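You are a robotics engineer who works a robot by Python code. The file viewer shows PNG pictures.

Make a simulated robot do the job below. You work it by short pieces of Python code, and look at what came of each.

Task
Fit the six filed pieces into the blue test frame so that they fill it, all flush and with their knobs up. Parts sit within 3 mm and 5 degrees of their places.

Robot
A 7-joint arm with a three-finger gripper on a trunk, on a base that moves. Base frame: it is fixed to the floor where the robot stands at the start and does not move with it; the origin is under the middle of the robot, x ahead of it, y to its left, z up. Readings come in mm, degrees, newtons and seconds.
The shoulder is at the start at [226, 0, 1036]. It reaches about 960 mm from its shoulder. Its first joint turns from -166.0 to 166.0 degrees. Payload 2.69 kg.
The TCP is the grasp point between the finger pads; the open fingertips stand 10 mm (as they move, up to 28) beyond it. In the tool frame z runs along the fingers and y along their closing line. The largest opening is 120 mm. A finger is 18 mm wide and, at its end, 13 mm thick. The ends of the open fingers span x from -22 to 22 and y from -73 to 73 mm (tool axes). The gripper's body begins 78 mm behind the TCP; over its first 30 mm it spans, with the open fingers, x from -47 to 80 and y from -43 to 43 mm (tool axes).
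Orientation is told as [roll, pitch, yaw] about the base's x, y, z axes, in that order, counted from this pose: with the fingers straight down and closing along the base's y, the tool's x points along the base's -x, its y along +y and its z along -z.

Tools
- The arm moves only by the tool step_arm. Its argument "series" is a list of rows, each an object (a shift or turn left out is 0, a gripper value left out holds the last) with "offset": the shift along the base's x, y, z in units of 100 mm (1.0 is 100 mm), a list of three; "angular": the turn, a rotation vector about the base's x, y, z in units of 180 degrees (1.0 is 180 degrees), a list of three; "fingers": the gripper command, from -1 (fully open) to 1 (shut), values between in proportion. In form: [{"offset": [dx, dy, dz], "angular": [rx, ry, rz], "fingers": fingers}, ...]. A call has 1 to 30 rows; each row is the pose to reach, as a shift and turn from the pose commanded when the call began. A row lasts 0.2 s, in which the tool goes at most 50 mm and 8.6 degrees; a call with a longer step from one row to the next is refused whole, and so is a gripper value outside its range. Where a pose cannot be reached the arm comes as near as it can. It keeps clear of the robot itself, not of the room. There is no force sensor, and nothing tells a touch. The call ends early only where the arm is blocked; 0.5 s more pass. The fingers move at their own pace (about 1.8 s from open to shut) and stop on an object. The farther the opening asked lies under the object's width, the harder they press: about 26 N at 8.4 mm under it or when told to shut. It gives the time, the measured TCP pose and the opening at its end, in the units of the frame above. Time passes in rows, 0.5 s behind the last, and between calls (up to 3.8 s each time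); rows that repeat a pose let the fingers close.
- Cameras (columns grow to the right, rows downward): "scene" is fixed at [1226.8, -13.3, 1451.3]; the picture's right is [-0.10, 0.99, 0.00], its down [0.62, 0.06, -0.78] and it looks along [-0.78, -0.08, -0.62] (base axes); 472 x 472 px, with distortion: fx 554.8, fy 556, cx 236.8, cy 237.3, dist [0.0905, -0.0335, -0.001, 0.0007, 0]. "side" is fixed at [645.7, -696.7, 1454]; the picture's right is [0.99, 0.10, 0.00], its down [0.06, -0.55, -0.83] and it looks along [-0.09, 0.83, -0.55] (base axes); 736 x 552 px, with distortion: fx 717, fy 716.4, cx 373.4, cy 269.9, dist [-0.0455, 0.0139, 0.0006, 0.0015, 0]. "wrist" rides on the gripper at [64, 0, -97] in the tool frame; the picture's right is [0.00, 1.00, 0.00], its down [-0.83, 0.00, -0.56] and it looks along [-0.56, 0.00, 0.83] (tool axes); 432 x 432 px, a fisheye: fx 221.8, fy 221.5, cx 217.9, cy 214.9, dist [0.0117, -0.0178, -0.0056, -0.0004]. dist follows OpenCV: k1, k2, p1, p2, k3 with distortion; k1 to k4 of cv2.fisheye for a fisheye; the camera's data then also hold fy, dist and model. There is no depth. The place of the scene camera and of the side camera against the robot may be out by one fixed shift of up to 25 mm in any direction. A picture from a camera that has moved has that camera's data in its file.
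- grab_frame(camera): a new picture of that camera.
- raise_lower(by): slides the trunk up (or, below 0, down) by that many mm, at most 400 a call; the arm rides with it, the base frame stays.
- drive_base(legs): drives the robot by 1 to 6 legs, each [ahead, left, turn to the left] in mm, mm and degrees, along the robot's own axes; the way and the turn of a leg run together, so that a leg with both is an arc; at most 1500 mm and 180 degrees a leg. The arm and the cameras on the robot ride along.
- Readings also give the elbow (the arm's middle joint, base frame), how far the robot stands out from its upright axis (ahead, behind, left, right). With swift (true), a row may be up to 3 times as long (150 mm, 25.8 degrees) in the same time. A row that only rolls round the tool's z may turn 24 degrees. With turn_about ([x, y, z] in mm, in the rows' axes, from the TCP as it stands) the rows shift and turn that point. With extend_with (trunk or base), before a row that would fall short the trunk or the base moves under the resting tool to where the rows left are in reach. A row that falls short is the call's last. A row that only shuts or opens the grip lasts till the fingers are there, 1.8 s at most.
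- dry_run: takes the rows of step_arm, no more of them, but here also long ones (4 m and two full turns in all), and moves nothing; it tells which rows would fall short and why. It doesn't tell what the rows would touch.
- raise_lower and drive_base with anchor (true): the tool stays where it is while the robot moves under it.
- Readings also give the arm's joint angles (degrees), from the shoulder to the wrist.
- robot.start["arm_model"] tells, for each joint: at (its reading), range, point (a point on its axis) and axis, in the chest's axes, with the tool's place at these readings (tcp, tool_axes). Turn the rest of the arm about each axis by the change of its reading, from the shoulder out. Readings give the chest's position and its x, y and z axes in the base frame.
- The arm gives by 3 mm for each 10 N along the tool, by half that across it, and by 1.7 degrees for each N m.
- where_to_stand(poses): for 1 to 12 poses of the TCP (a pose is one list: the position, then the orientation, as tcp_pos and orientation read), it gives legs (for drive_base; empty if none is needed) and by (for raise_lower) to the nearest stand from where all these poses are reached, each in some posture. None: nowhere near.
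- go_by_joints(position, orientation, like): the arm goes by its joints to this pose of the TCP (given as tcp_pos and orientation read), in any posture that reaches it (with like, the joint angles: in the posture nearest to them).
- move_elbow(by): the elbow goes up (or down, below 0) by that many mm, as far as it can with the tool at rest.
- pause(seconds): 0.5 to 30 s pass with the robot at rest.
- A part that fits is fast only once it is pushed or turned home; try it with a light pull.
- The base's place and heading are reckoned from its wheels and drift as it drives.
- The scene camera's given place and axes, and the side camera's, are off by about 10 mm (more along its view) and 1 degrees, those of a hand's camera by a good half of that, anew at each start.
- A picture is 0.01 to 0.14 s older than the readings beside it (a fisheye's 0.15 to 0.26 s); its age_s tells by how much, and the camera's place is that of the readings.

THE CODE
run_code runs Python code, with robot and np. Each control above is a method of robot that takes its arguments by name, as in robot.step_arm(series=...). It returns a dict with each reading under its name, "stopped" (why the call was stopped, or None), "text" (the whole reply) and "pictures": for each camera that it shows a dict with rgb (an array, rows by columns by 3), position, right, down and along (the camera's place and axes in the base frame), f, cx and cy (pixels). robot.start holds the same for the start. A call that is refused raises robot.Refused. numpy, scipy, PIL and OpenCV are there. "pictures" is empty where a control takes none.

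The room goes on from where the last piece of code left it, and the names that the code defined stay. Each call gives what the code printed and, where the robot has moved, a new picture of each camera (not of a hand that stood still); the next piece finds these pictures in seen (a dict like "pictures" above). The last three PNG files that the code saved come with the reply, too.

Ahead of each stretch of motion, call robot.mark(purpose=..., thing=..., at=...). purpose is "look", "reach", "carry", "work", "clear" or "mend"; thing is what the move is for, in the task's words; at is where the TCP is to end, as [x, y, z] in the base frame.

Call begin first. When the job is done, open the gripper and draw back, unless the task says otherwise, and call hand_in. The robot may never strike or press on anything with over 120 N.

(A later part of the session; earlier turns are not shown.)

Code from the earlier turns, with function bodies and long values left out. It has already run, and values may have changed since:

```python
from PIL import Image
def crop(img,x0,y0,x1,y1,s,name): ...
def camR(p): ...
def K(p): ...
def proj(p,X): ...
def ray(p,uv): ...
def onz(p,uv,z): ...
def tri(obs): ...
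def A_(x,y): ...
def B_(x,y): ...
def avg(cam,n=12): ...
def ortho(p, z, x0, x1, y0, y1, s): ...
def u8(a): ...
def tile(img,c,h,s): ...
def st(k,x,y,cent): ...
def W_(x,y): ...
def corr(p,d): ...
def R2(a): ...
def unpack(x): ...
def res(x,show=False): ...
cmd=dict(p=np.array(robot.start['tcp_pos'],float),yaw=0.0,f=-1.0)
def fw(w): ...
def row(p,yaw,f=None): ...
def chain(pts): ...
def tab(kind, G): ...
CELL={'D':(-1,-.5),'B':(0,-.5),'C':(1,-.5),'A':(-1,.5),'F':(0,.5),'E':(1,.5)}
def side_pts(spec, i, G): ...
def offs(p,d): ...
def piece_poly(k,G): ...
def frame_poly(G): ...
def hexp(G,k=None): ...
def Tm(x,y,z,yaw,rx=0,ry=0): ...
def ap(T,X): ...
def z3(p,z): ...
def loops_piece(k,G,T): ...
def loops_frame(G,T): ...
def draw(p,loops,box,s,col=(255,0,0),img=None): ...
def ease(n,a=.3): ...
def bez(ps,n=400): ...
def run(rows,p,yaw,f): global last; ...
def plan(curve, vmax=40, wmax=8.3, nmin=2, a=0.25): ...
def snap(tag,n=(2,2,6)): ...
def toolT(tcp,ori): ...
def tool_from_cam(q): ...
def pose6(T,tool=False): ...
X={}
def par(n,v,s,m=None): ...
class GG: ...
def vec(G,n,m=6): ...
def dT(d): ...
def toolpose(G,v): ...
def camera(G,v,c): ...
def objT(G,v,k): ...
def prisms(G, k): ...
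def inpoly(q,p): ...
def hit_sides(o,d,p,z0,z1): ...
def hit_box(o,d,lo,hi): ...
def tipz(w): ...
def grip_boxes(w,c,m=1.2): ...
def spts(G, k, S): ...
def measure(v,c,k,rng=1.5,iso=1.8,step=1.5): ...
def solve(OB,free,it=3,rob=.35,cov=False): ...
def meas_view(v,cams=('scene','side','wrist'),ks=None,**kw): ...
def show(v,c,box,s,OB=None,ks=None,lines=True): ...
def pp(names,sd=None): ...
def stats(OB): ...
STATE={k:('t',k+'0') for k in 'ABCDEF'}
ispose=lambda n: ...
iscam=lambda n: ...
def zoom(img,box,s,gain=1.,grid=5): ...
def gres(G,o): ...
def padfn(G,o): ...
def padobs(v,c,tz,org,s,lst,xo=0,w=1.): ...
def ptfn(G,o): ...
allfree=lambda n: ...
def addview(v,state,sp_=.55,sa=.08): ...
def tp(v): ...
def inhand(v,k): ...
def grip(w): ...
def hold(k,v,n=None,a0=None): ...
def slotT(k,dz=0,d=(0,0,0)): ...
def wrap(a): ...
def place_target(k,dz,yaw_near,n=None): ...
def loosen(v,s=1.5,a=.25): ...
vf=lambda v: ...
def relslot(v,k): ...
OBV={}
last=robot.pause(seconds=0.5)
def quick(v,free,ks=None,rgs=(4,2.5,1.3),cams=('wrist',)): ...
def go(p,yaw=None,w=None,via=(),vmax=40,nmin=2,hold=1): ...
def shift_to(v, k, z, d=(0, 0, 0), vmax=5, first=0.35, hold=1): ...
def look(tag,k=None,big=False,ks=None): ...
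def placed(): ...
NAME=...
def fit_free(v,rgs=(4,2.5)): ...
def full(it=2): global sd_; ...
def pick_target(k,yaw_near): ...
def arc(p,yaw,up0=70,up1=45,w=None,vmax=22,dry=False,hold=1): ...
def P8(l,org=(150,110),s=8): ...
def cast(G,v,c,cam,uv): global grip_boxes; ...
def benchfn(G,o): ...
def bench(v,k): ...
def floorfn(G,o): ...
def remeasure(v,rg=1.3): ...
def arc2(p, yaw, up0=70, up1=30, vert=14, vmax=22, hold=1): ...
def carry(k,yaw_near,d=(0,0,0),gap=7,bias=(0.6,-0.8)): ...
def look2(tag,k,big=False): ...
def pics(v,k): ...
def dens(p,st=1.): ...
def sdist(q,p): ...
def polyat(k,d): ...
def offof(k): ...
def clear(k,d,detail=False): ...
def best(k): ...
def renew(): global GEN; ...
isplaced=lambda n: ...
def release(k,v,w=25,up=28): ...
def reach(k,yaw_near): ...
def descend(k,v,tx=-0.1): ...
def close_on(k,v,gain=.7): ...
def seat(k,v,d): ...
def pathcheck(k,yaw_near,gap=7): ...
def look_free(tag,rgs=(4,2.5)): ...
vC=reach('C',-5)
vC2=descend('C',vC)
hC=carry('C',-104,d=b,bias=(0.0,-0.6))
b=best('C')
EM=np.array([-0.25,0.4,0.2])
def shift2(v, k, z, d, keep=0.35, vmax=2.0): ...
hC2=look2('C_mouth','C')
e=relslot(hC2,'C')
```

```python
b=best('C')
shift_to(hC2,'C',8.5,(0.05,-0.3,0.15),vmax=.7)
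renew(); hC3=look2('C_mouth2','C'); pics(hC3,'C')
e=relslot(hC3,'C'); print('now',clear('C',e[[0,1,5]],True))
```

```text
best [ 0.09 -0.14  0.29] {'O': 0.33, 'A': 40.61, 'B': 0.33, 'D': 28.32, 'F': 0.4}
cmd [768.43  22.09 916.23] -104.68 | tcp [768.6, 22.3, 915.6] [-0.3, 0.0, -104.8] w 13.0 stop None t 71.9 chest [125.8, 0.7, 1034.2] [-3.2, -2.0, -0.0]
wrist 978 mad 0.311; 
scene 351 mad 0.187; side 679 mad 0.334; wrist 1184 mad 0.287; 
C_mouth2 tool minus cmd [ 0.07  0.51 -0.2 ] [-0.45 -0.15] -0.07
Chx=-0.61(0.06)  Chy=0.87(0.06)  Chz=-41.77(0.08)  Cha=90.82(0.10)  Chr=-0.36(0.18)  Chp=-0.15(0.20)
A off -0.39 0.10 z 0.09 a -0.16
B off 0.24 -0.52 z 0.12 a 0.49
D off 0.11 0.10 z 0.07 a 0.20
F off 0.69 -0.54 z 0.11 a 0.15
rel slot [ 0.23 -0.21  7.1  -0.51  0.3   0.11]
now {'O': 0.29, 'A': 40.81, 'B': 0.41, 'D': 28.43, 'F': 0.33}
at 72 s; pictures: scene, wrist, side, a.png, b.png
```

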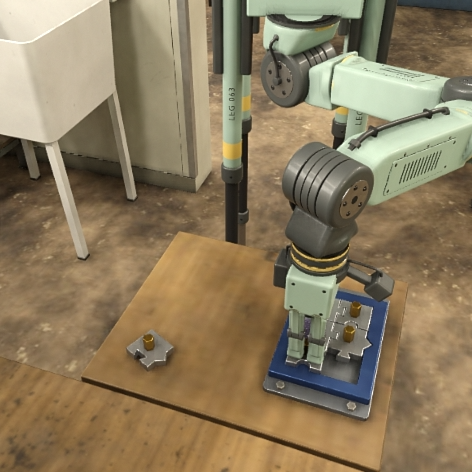

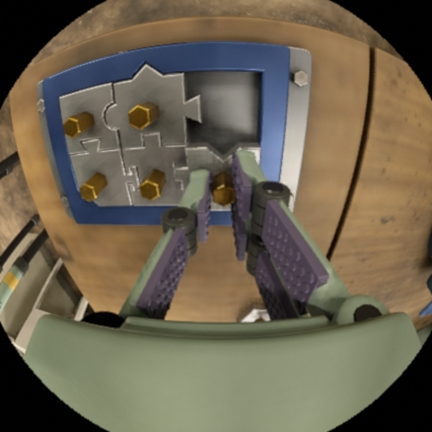

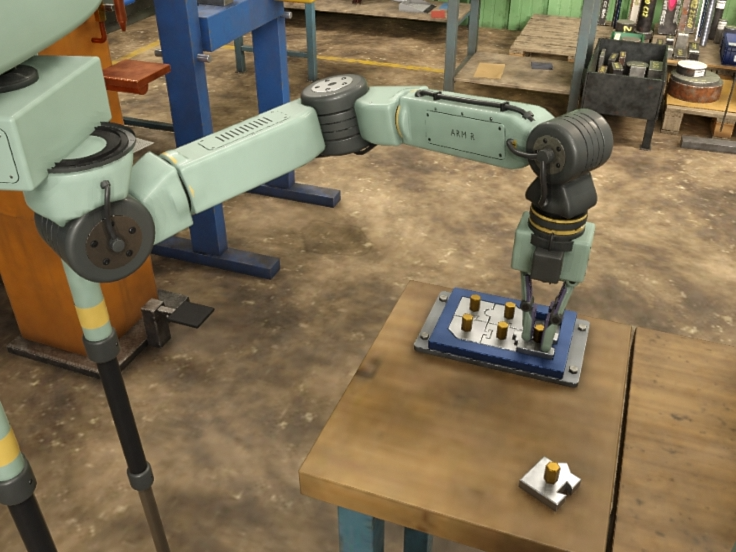

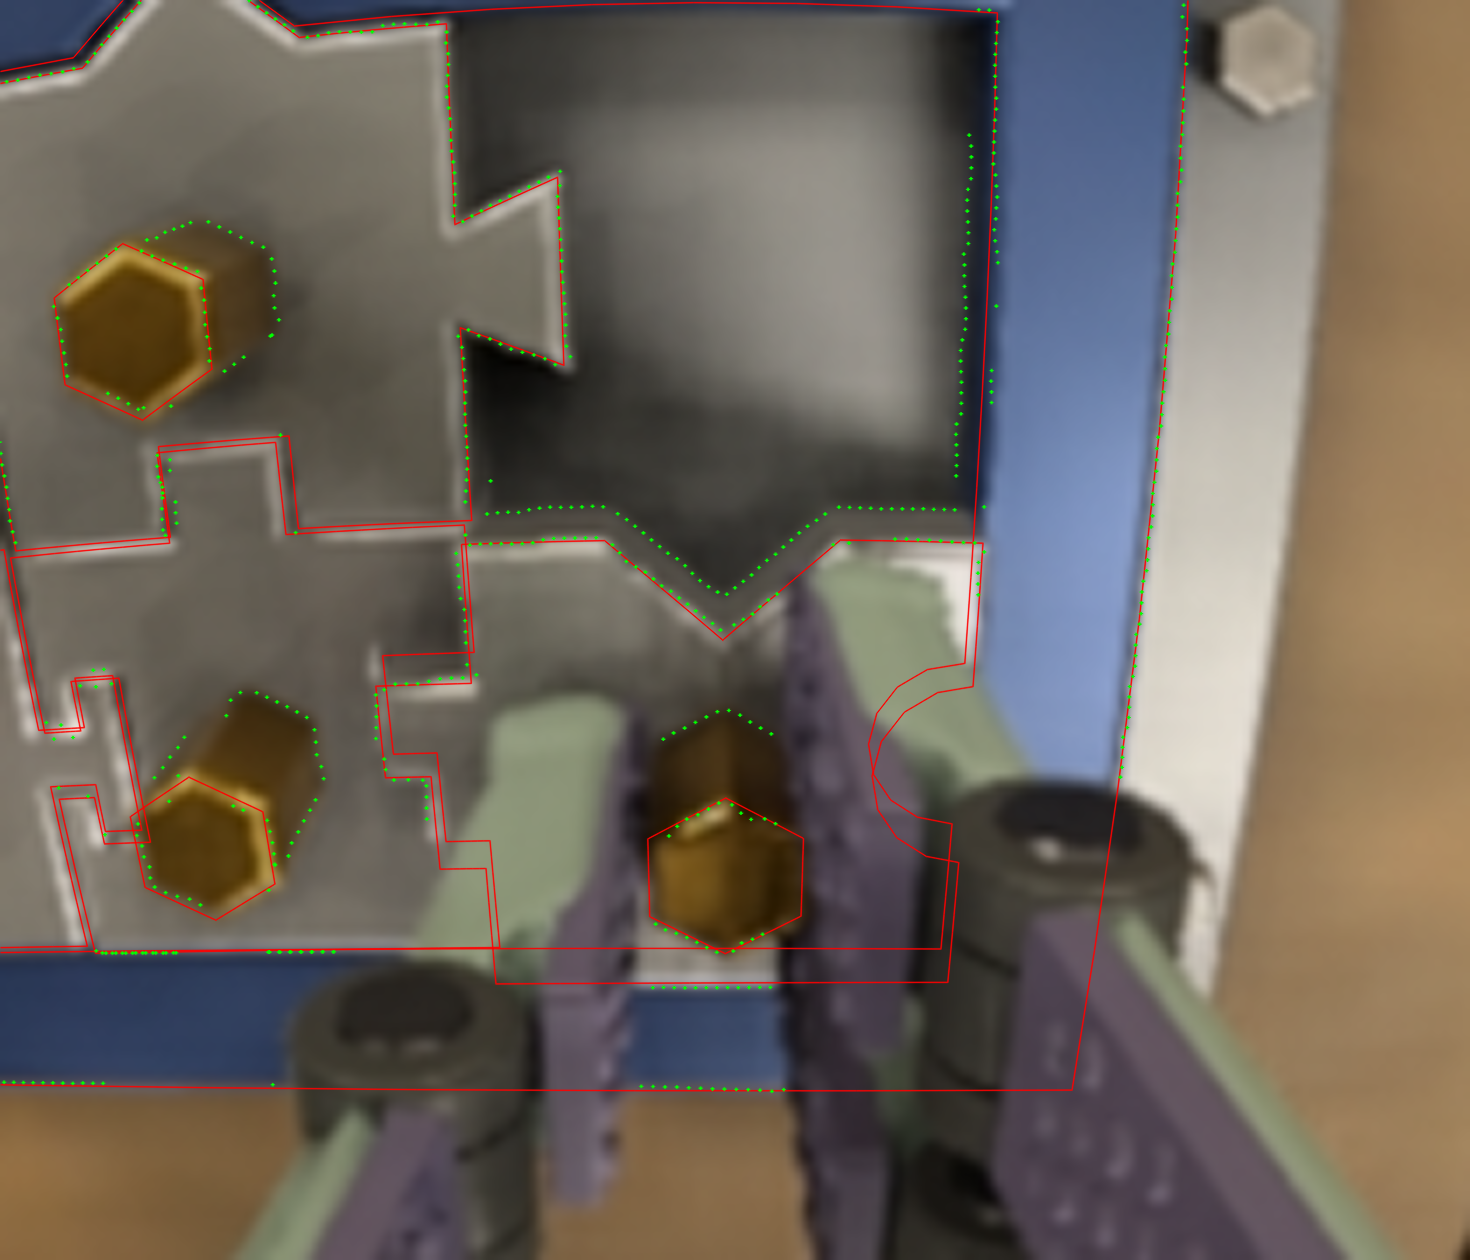

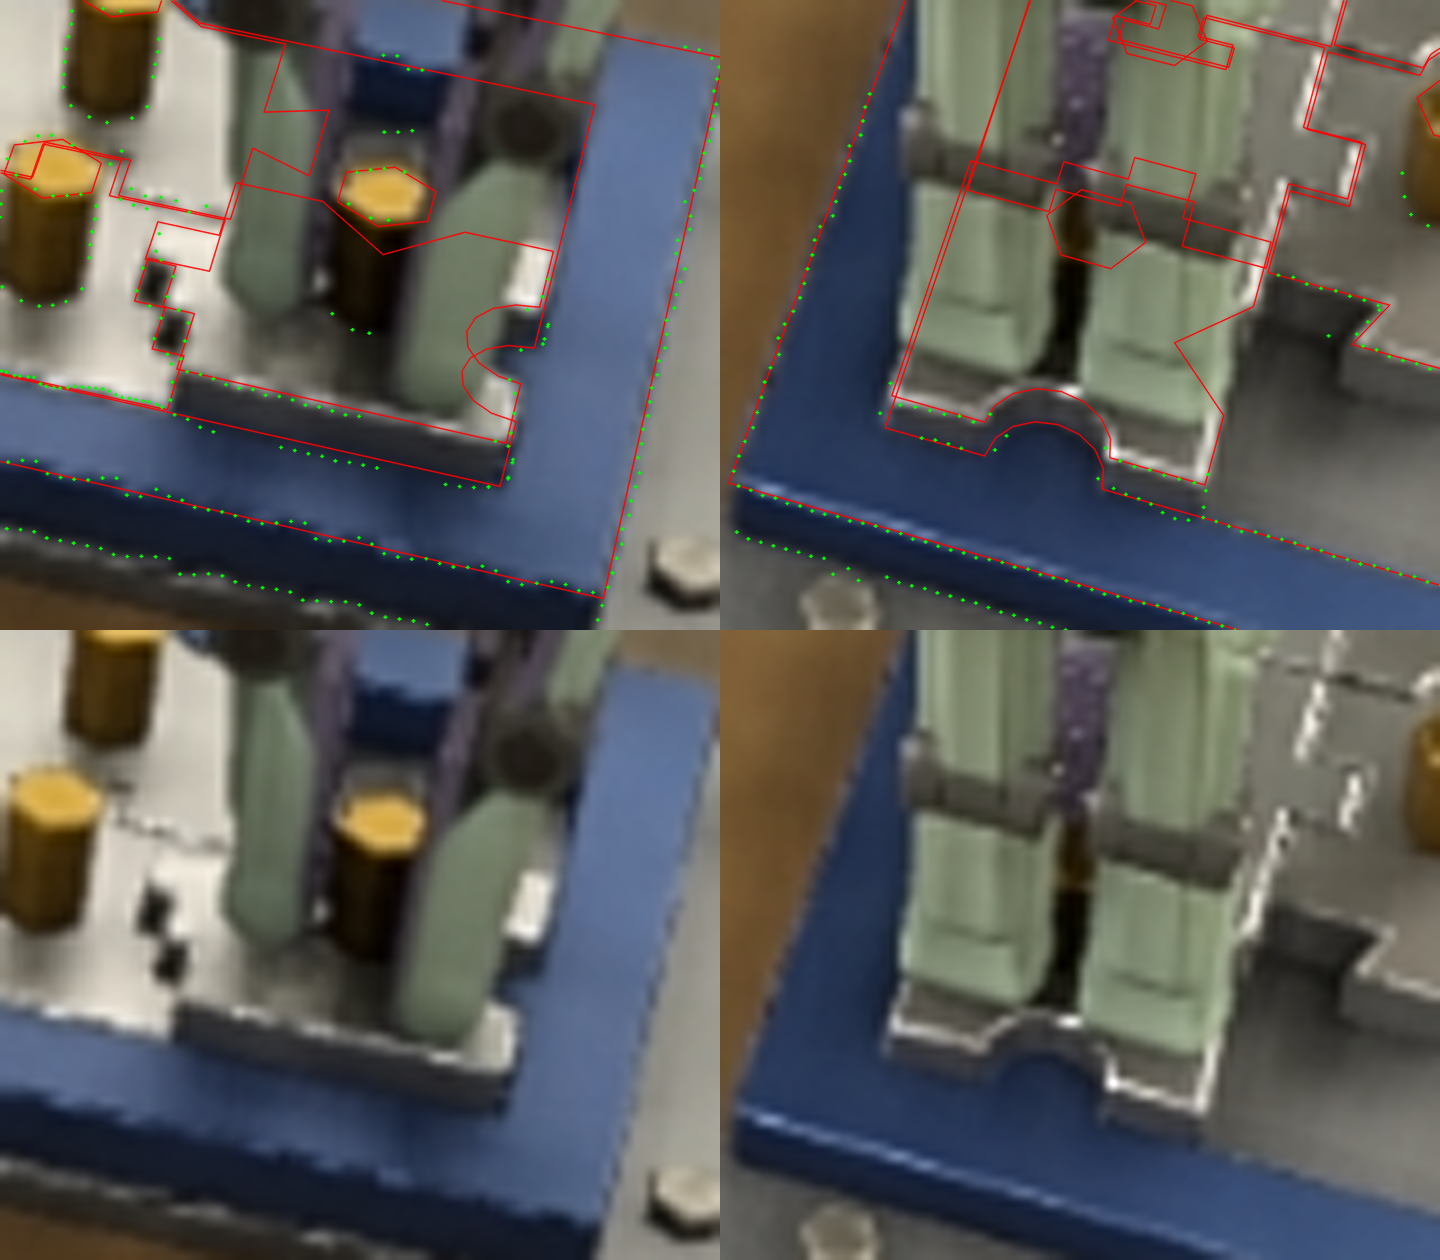

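```python
e=relslot(hC3,'C'); p0=cmd['p'].copy(); y0=cmd['yaw']
way=[(-0.5,-0.25,6),(-1.45,-0.25,5),(-1.55,-0.25,4),(-0.7,-0.3,2.6),(0.2,-0.35,1.0),(0.2,-0.35,-0.6),(0.2,-0.35,-1.2),(0.2,-0.35,-1.2)]
pts=[p0+np.r_[R2(X['Oa'])@(np.array(w[:2])-e[:2]),w[2]-e[2]] for w in way]
run([row(q,y0-0.1,1.) for q in pts],pts[-1],y0-0.1,1.)
renew(); hC4=look2('C_set','C'); pics(hC4,'C')
STATE_bak=dict(STATE); e=relslot(hC4,'C')
for c,val in zip('xyaz',(CELL['C'][0]*X['c']+e[0],CELL['C'][1]*X['c']+e[1],e[5],0)): par('tmp'+c,val,1)
STATE['C']=('f','tmp'); best('E'); STATE.update(STATE_bak)
```

```text
cmd [768.36  21.96 907.93] -104.78 | tcp [768.1, 22.7, 908.6] [-0.1, -0.2, -104.9] w 13.0 stop None t 73.6 chest [125.4, 0.6, 1034.4] [-3.2, -2.0, -0.0]
wrist 963 mad 0.369; 
scene 328 mad 0.172; side 660 mad 0.384; wrist 1160 mad 0.253; 
C_set tool minus cmd [-0.45  0.9   0.77] [-0.04 -0.26] -0.16
Chx=-0.63(0.06)  Chy=0.89(0.06)  Chz=-41.84(0.07)  Cha=90.82(0.10)  Chr=-0.27(0.17)  Chp=-0.08(0.19)
A off -0.46 0.17 z 0.07 a -0.09
B off -0.64 -0.22 z 0.06 a 0.10
D off -0.10 0.14 z 0.07 a 0.37
F off 0.08 -0.49 z 0.13 a -0.32
rel slot [-0.09 -0.16 -0.3  -0.53 -0.04 -0.07]
best [-0.05 -0.39 -0.07] {'O': 0.6, 'A': 46.91, 'B': 1.21, 'C': 0.33, 'D': 39.73, 'F': 0.33}
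at 74 s; pictures: scene, wrist, side, a.png, b.png
```

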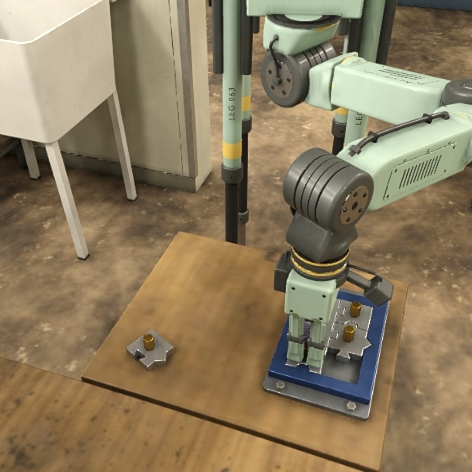

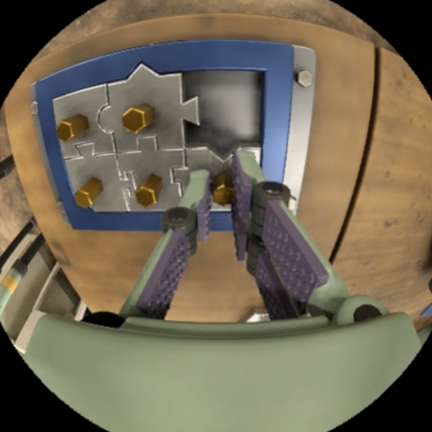

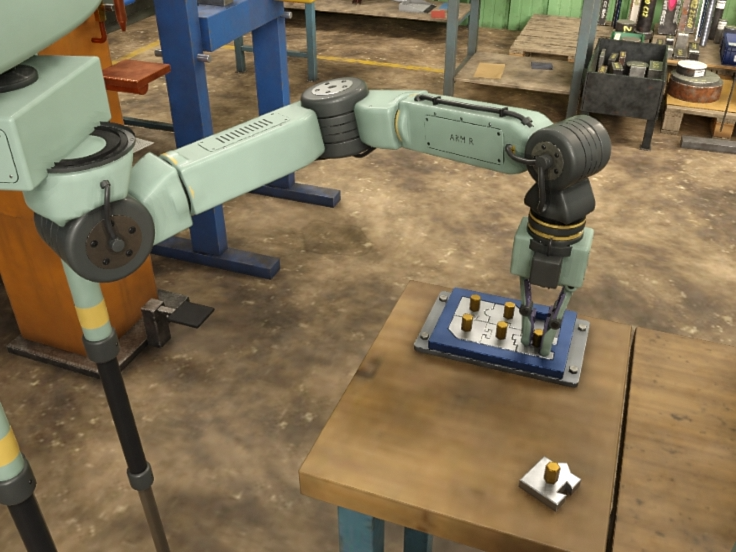

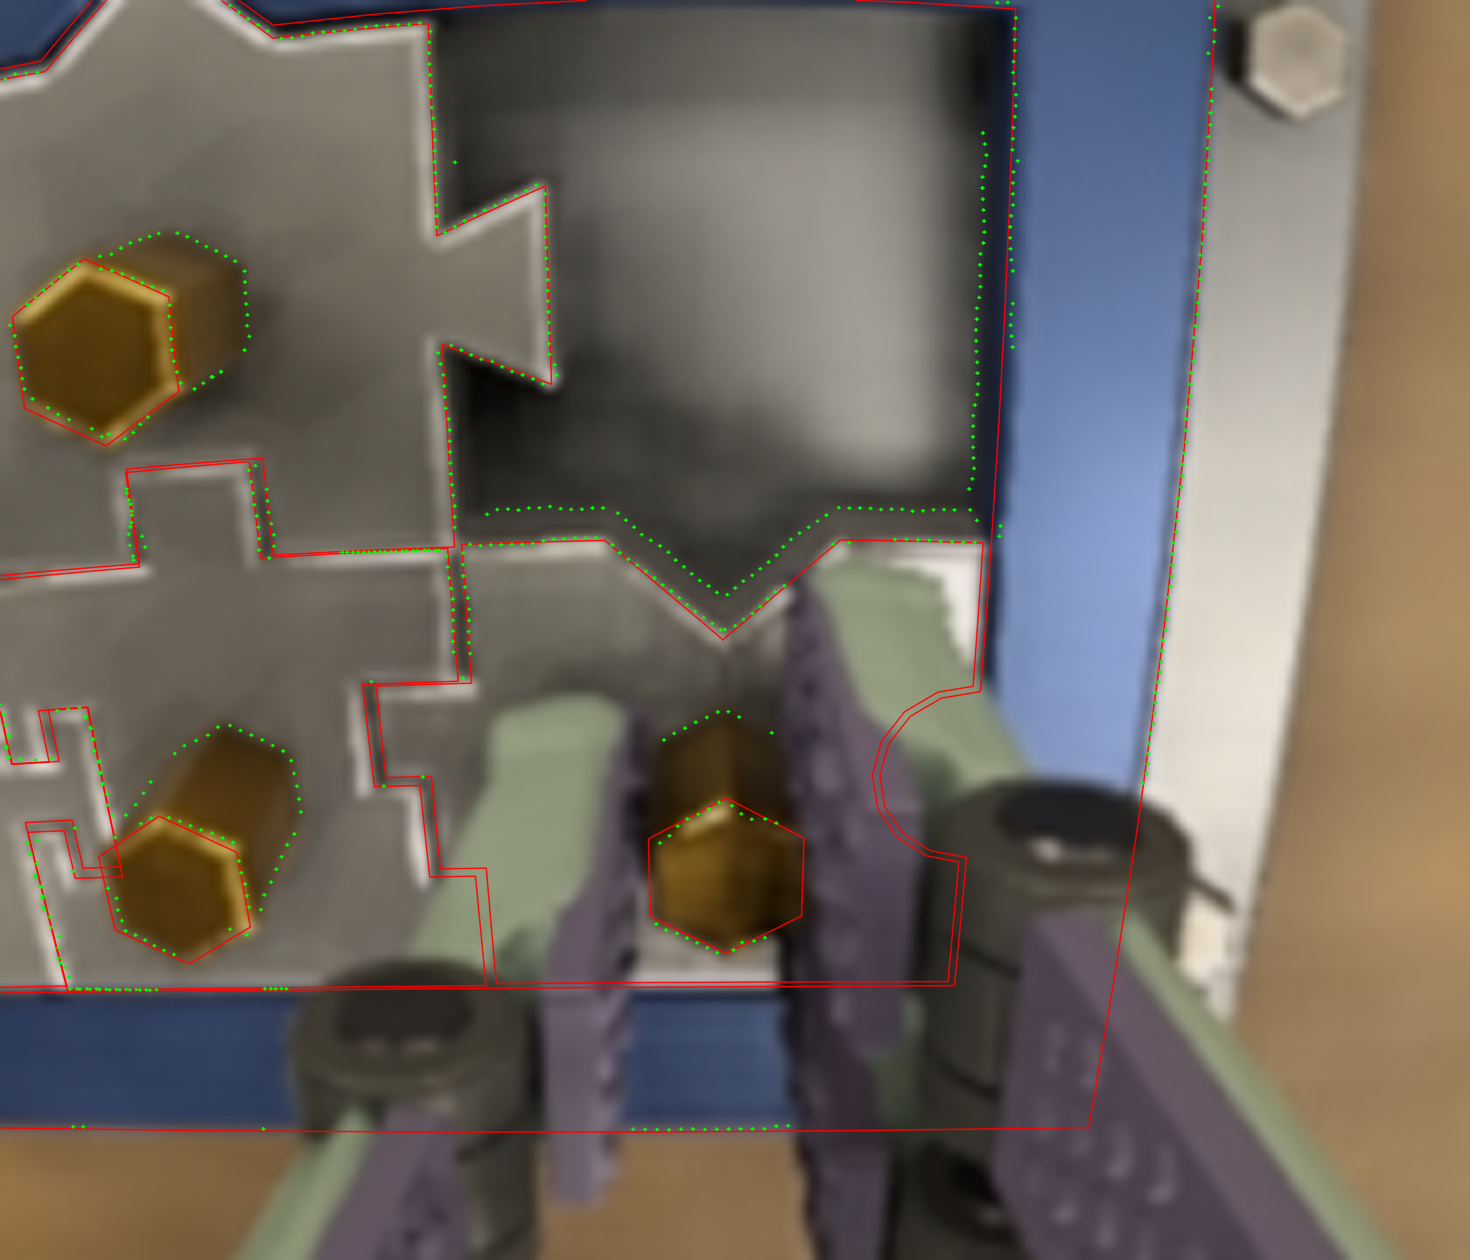

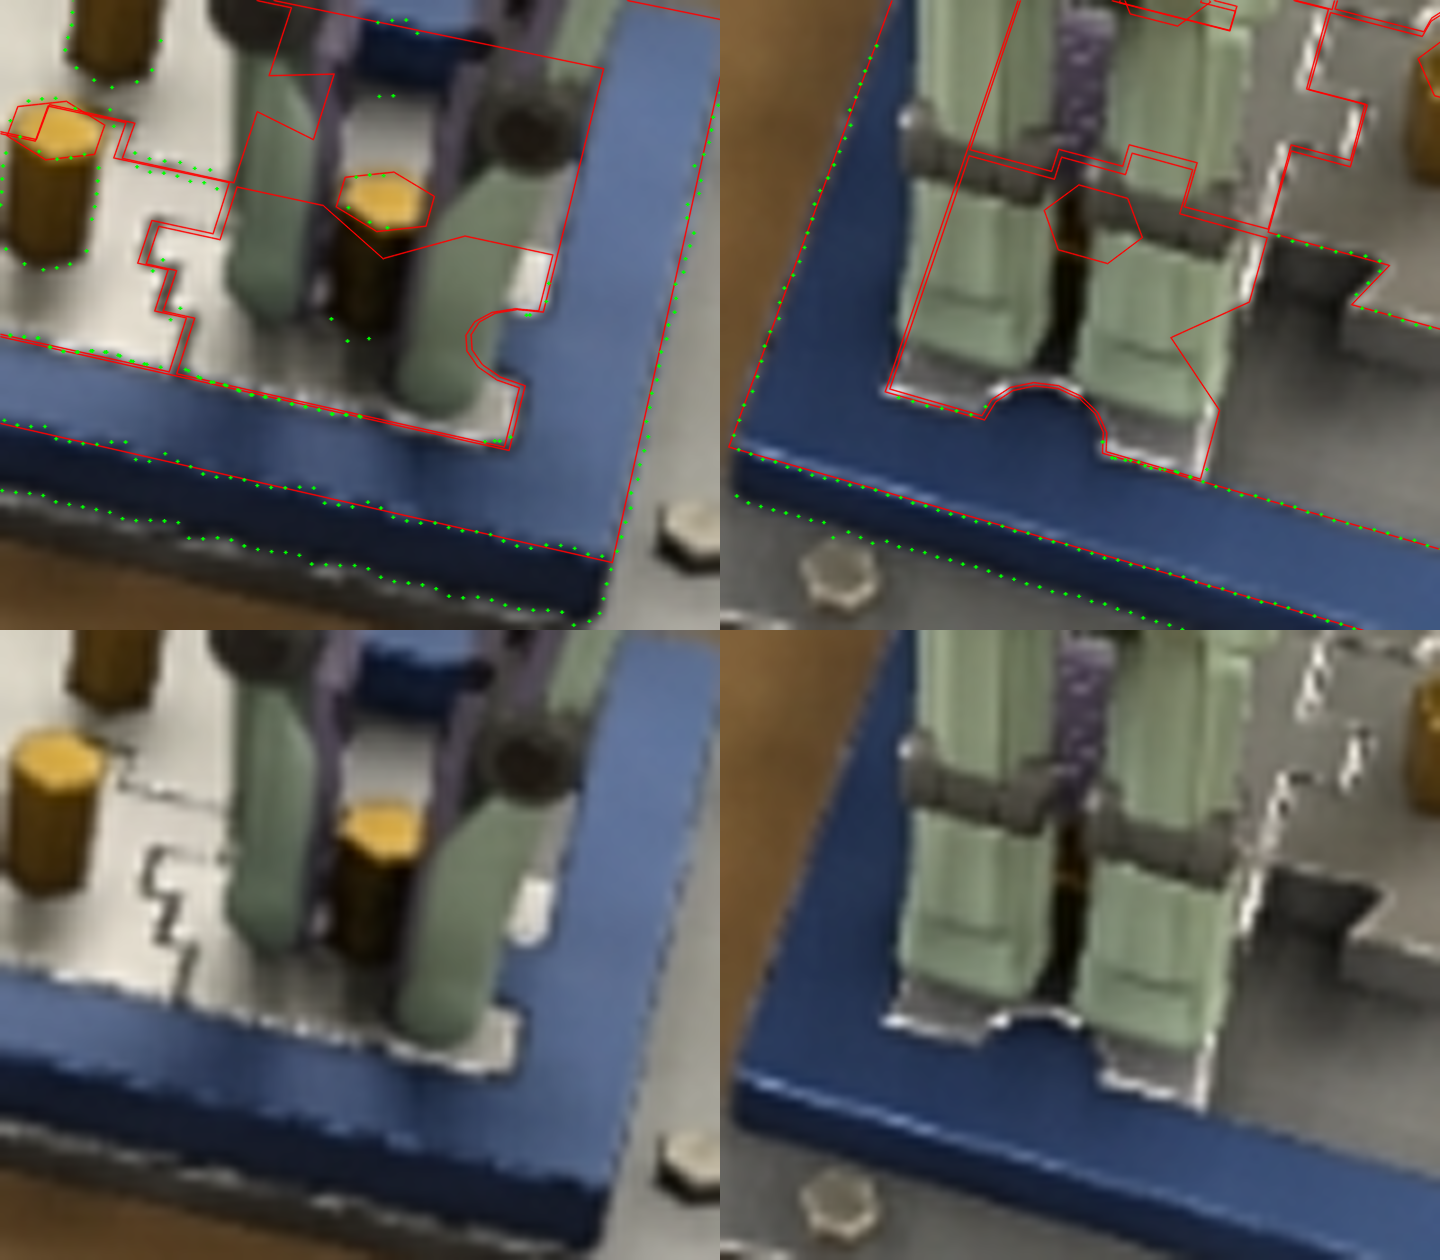

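```python
def release(k,v,w=25,up=28,nudge=None):
    e=relslot(v,k); n=k+'f'
    par(n+'x',CELL[k][0]*X['c']+e[0],.8); par(n+'y',CELL[k][1]*X['c']+e[1],.8); par(n+'a',e[5],1); par(n+'z',0.05,.1)
    p0=cmd['p']+(0 if nudge is None else np.r_[R2(X['Oa'])@nudge,0]); p=p0+[0,0,up]; f=fw(w)
    robot.mark(purpose='clear',thing=NAME[k],at=[float(x) for x in p])
    rows=([] if nudge is None else [row(p0,cmd['yaw'],1.)]*2)+[row(p0,cmd['yaw'],f)]+[row(p0+[0,0,up*s],cmd['yaw'],f) for s in (.15,.55,.92,1)]
    run(rows,p,cmd['yaw'],f); STATE[k]=('f',n); renew()
release('C',hC4,nudge=np.array([0,-.6])); v=look_free('C_rel'); best('E')
Image.fromarray(show(v,'wrist',(40,20,320,260),5,OBV['C_rel'])).save('b.png')
vE=reach('E',-10)
vE2=descend('E',vE)
Image.fromarray(show(vE2,'wrist',(130,90,320,260),7,OBV['E_dn'])).save('a.png')
```

```text
cmd [768.22  21.38 935.93] -104.78 | tcp [768.9, 21.5, 936.4] [-0.1, -0.2, -104.9] w 25.3 stop None t 75.5 chest [126.5, -0.7, 1037.4] [-3.2, -2.0, -0.0]
wrist 1082 mad 0.353; 
scene 384 mad 0.178; side 719 mad 0.335; wrist 1057 mad 0.235; 
C_rel minus cmd [ 0.47 -0.16 -1.8 ]
A off -0.45 0.14 z 0.09 a -0.37
B off -0.59 -0.38 z 0.11 a 0.14
C off 0.19 0.14 z -0.01 a -0.13
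D off -0.12 0.06 z 0.07 a 0.49
F off 0.08 -0.51 z 0.10 a -0.36
best [-0.12 -0.14  0.24] {'O': 0.6, 'A': 46.59, 'B': 1.35, 'C': 0.13, 'D': 39.87, 'F': 0.13}
[ 767.65 -189.21  901.7 ] -8.16133632252064
cmd [ 768.35 -189.91  924.7 ] -8.16 | tcp [769.8, -190.3, 924.0] [0.1, -0.1, -8.4] w 25.3 stop None t 79.4 chest [126.1, -0.5, 1037.1] [-3.2, -2.0, -0.0]
wrist 299 mad 0.312; 
scene 763 mad 0.217; side 234 mad 0.259; wrist 287 mad 0.300; 
E_in minus cmd [1.13 0.   0.54]
A off -0.44 0.10 z 0.09 a -0.37
B off -0.61 -0.40 z 0.12 a 0.06
C off 0.23 0.08 z -0.01 a -0.10
D off -0.07 0.08 z 0.10 a 0.51
F off 0.08 -0.54 z 0.10 a -0.35
in hand [ -1.96   1.13 -66.13   0.17   0.05 150.11]
cmd [ 766.55 -189.42  901.4 ] -8.05 | tcp [765.9, -189.2, 901.3] [0.1, -0.1, -8.4] w 25.3 stop None t 80.5 chest [126.1, -0.4, 1037.1] [-3.2, -2.0, -0.0]
wrist 210 mad 0.326; 
scene 760 mad 0.213; side 289 mad 0.257; wrist 207 mad 0.311; 
E_dn minus cmd [ 0.52 -0.18  1.67]
A off -0.44 0.09 z 0.10 a -0.35
B off -0.63 -0.41 z 0.12 a -0.00
C off 0.26 0.04 z -0.01 a -0.09
D off -0.03 0.08 z 0.12 a 0.48
F off 0.09 -0.57 z 0.10 a -0.36
in hand [  0.46   1.24 -43.96   0.18   0.01 150.07]
at 81 s; pictures: scene, wrist, side, b.png, a.png
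```

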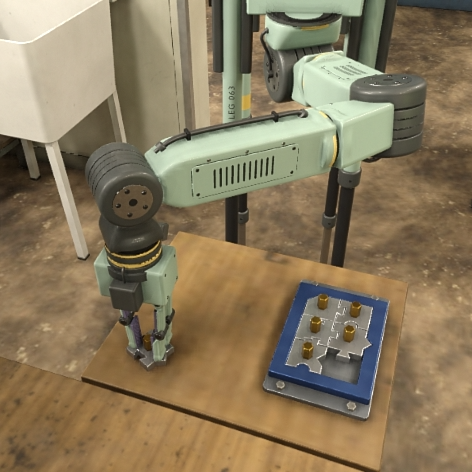

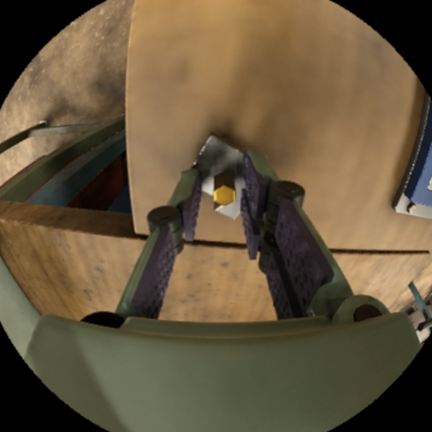

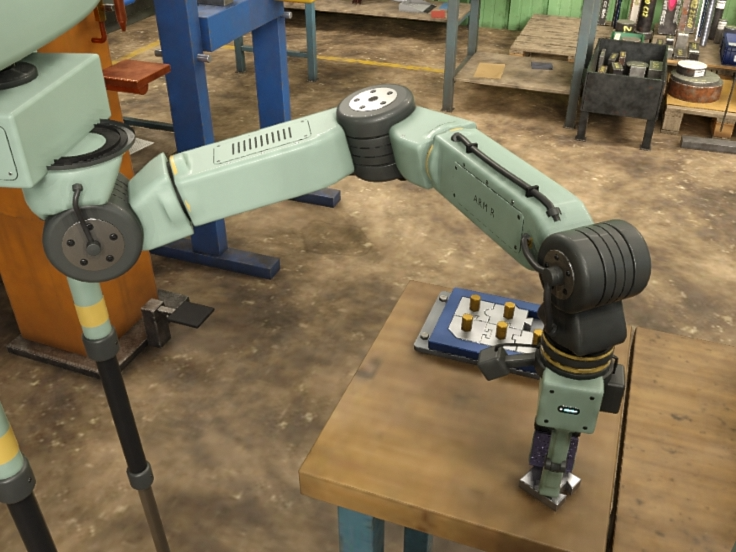

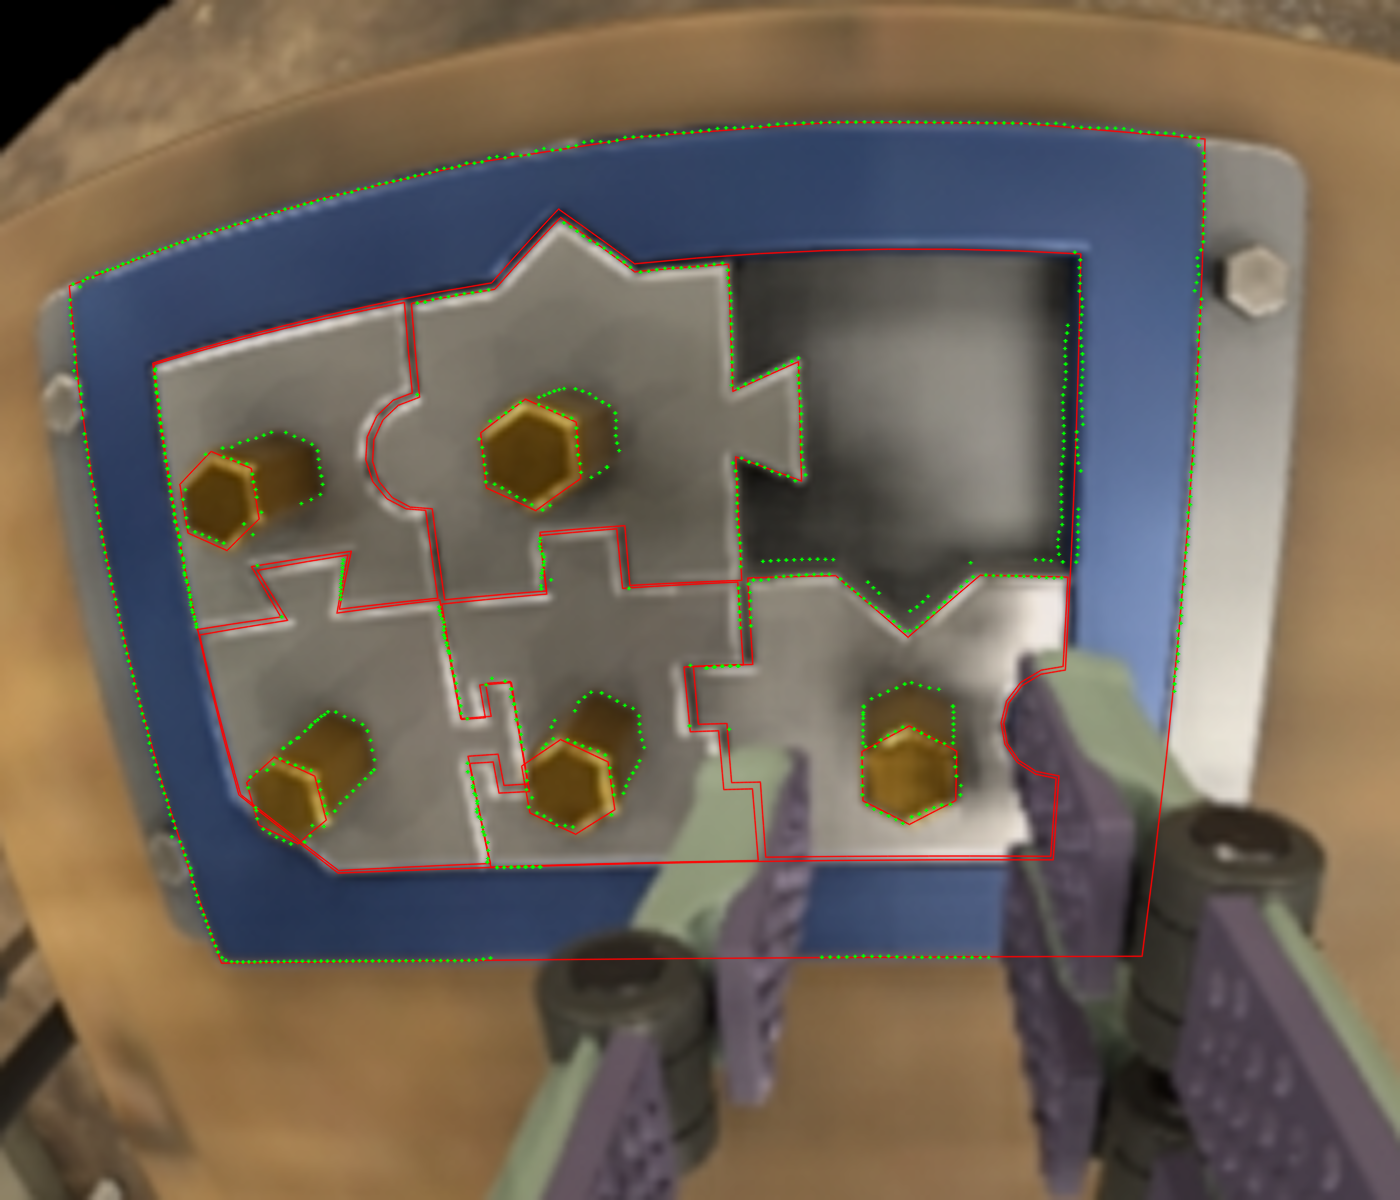

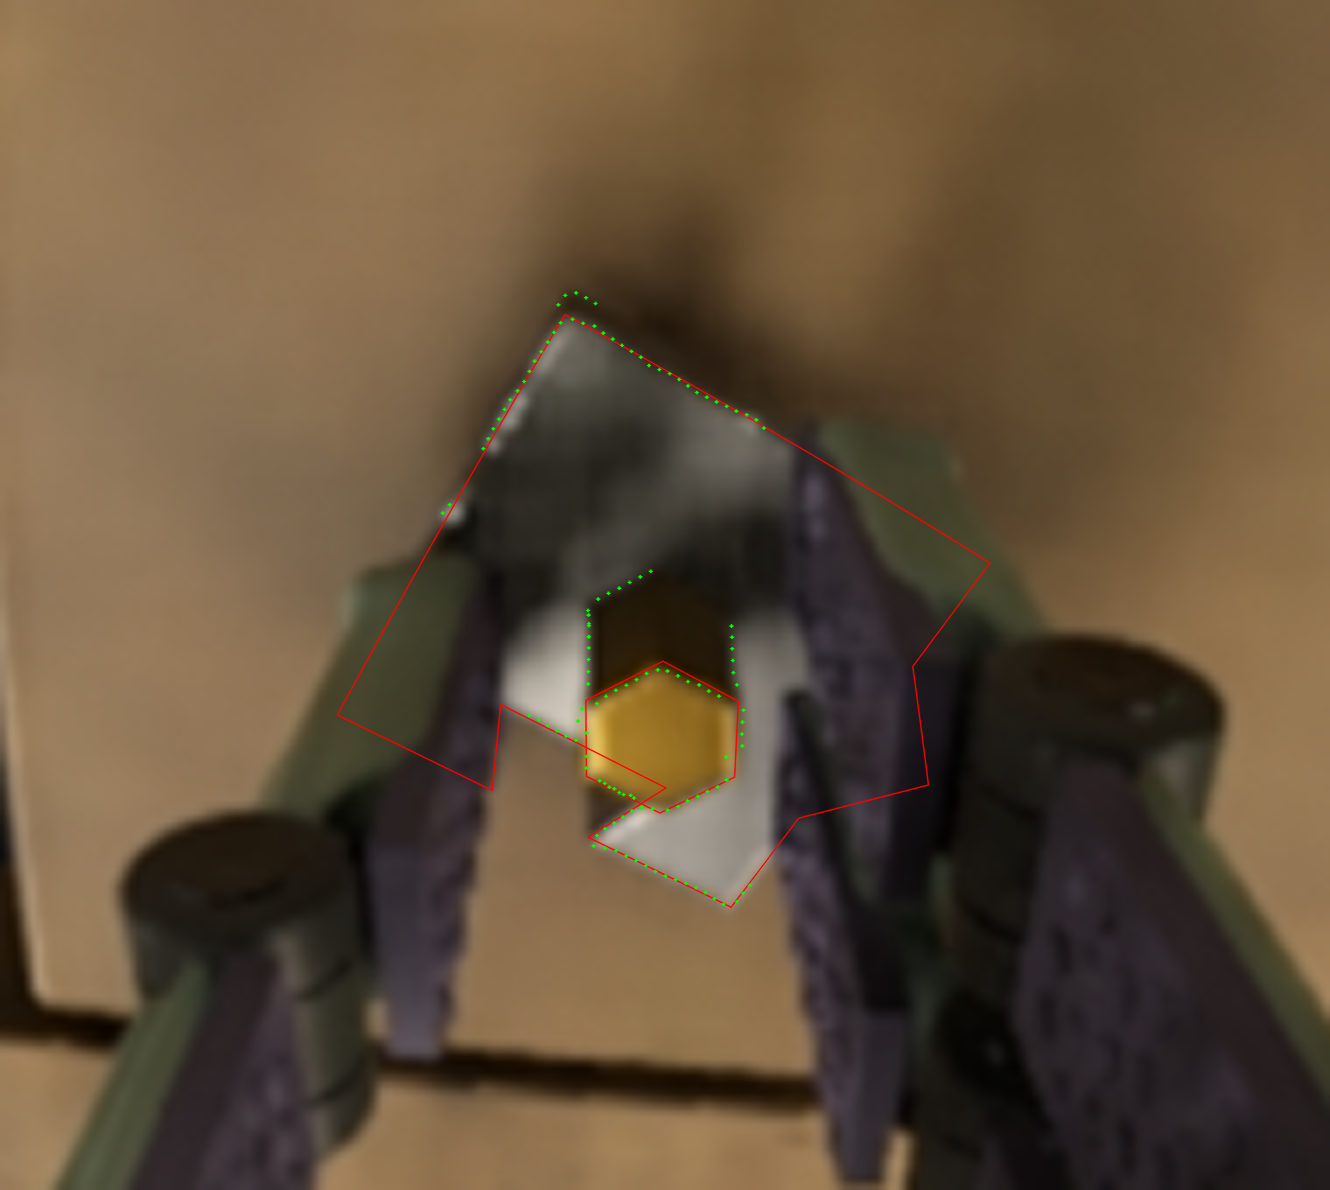

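```python
gE=close_on('E',vE2)
assert 11.5<last['width']<14.5 and abs(X['Ehx'])<1.5
b=best('E')
assert pathcheck('E',-164)>3
hE=carry('E',-164,d=b,bias=(0.25,-0.4)); pics(hE,'E')
e=relslot(hE,'E'); print('now',clear('E',e[[0,1,5]],True)); b=best('E')
```

```text
shift [0 0 0]
cmd [ 766.55 -189.42  901.4 ] -8.05 | tcp [765.9, -189.3, 901.3] [0.0, 0.0, -8.2] w 13.3 stop None t 81.3 chest [126.1, -0.5, 1037.1] [-3.2, -2.0, -0.0]
wrist 72 mad 0.356; 
scene 830 mad 0.213; side 400 mad 0.269; wrist 186 mad 0.363; 
Ehx=1.17(0.16)  Ehy=0.87(0.10)  Ehz=-42.14(0.30)  Eha=150.05(0.16)  Ehr=-0.11(0.31)  Ehp=-0.02(0.29)
[-0.33  0.65 -0.28] piece z over bench -0.13518651428694284
best [-0.07 -0.22  0.28] {'O': 0.54, 'A': 46.63, 'B': 1.38, 'C': 0.15, 'D': 39.81, 'F': 0.15}
height over knobs {'A': None, 'B': None, 'C': 9.7, 'D': None, 'F': None}
27 rows
cmd [781.14  68.32 927.61] -163.81 | tcp [780.7, 68.6, 926.4] [0.2, -0.3, -163.8] w 13.3 stop None t 87.0 chest [125.6, 0.5, 1036.0] [-3.2, -2.0, -0.0]
wrist 185 mad 0.534; 
scene 438 mad 0.204; side 799 mad 0.343; wrist 319 mad 0.292; 
E_hov tool minus cmd [-0.99  0.28 -0.58] [ 0.1  -0.59] 0.07
Ehx=1.13(0.08)  Ehy=0.70(0.08)  Ehz=-42.19(0.09)  Eha=150.28(0.13)  Ehr=0.08(0.25)  Ehp=0.20(0.23)
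A off -0.44 0.09 z 0.12 a -0.30
B off -0.59 -0.39 z 0.14 a -0.11
C off 0.27 -0.03 z -0.03 a -0.10
D off -0.02 0.08 z 0.13 a 0.32
F off 0.11 -0.57 z 0.14 a -0.33
rel slot [-1.14 -0.65 17.7  -0.3   0.67  0.58]
now {'O': 1.0, 'A': 45.46, 'B': 0.23, 'C': -0.8, 'D': 38.72, 'F': -0.82}
best [-0.03 -0.26  0.27] {'O': 0.5, 'A': 46.68, 'B': 1.34, 'C': 0.18, 'D': 39.83, 'F': 0.18}
at 87 s; pictures: scene, wrist, side, c.png, a.png, b.png
```

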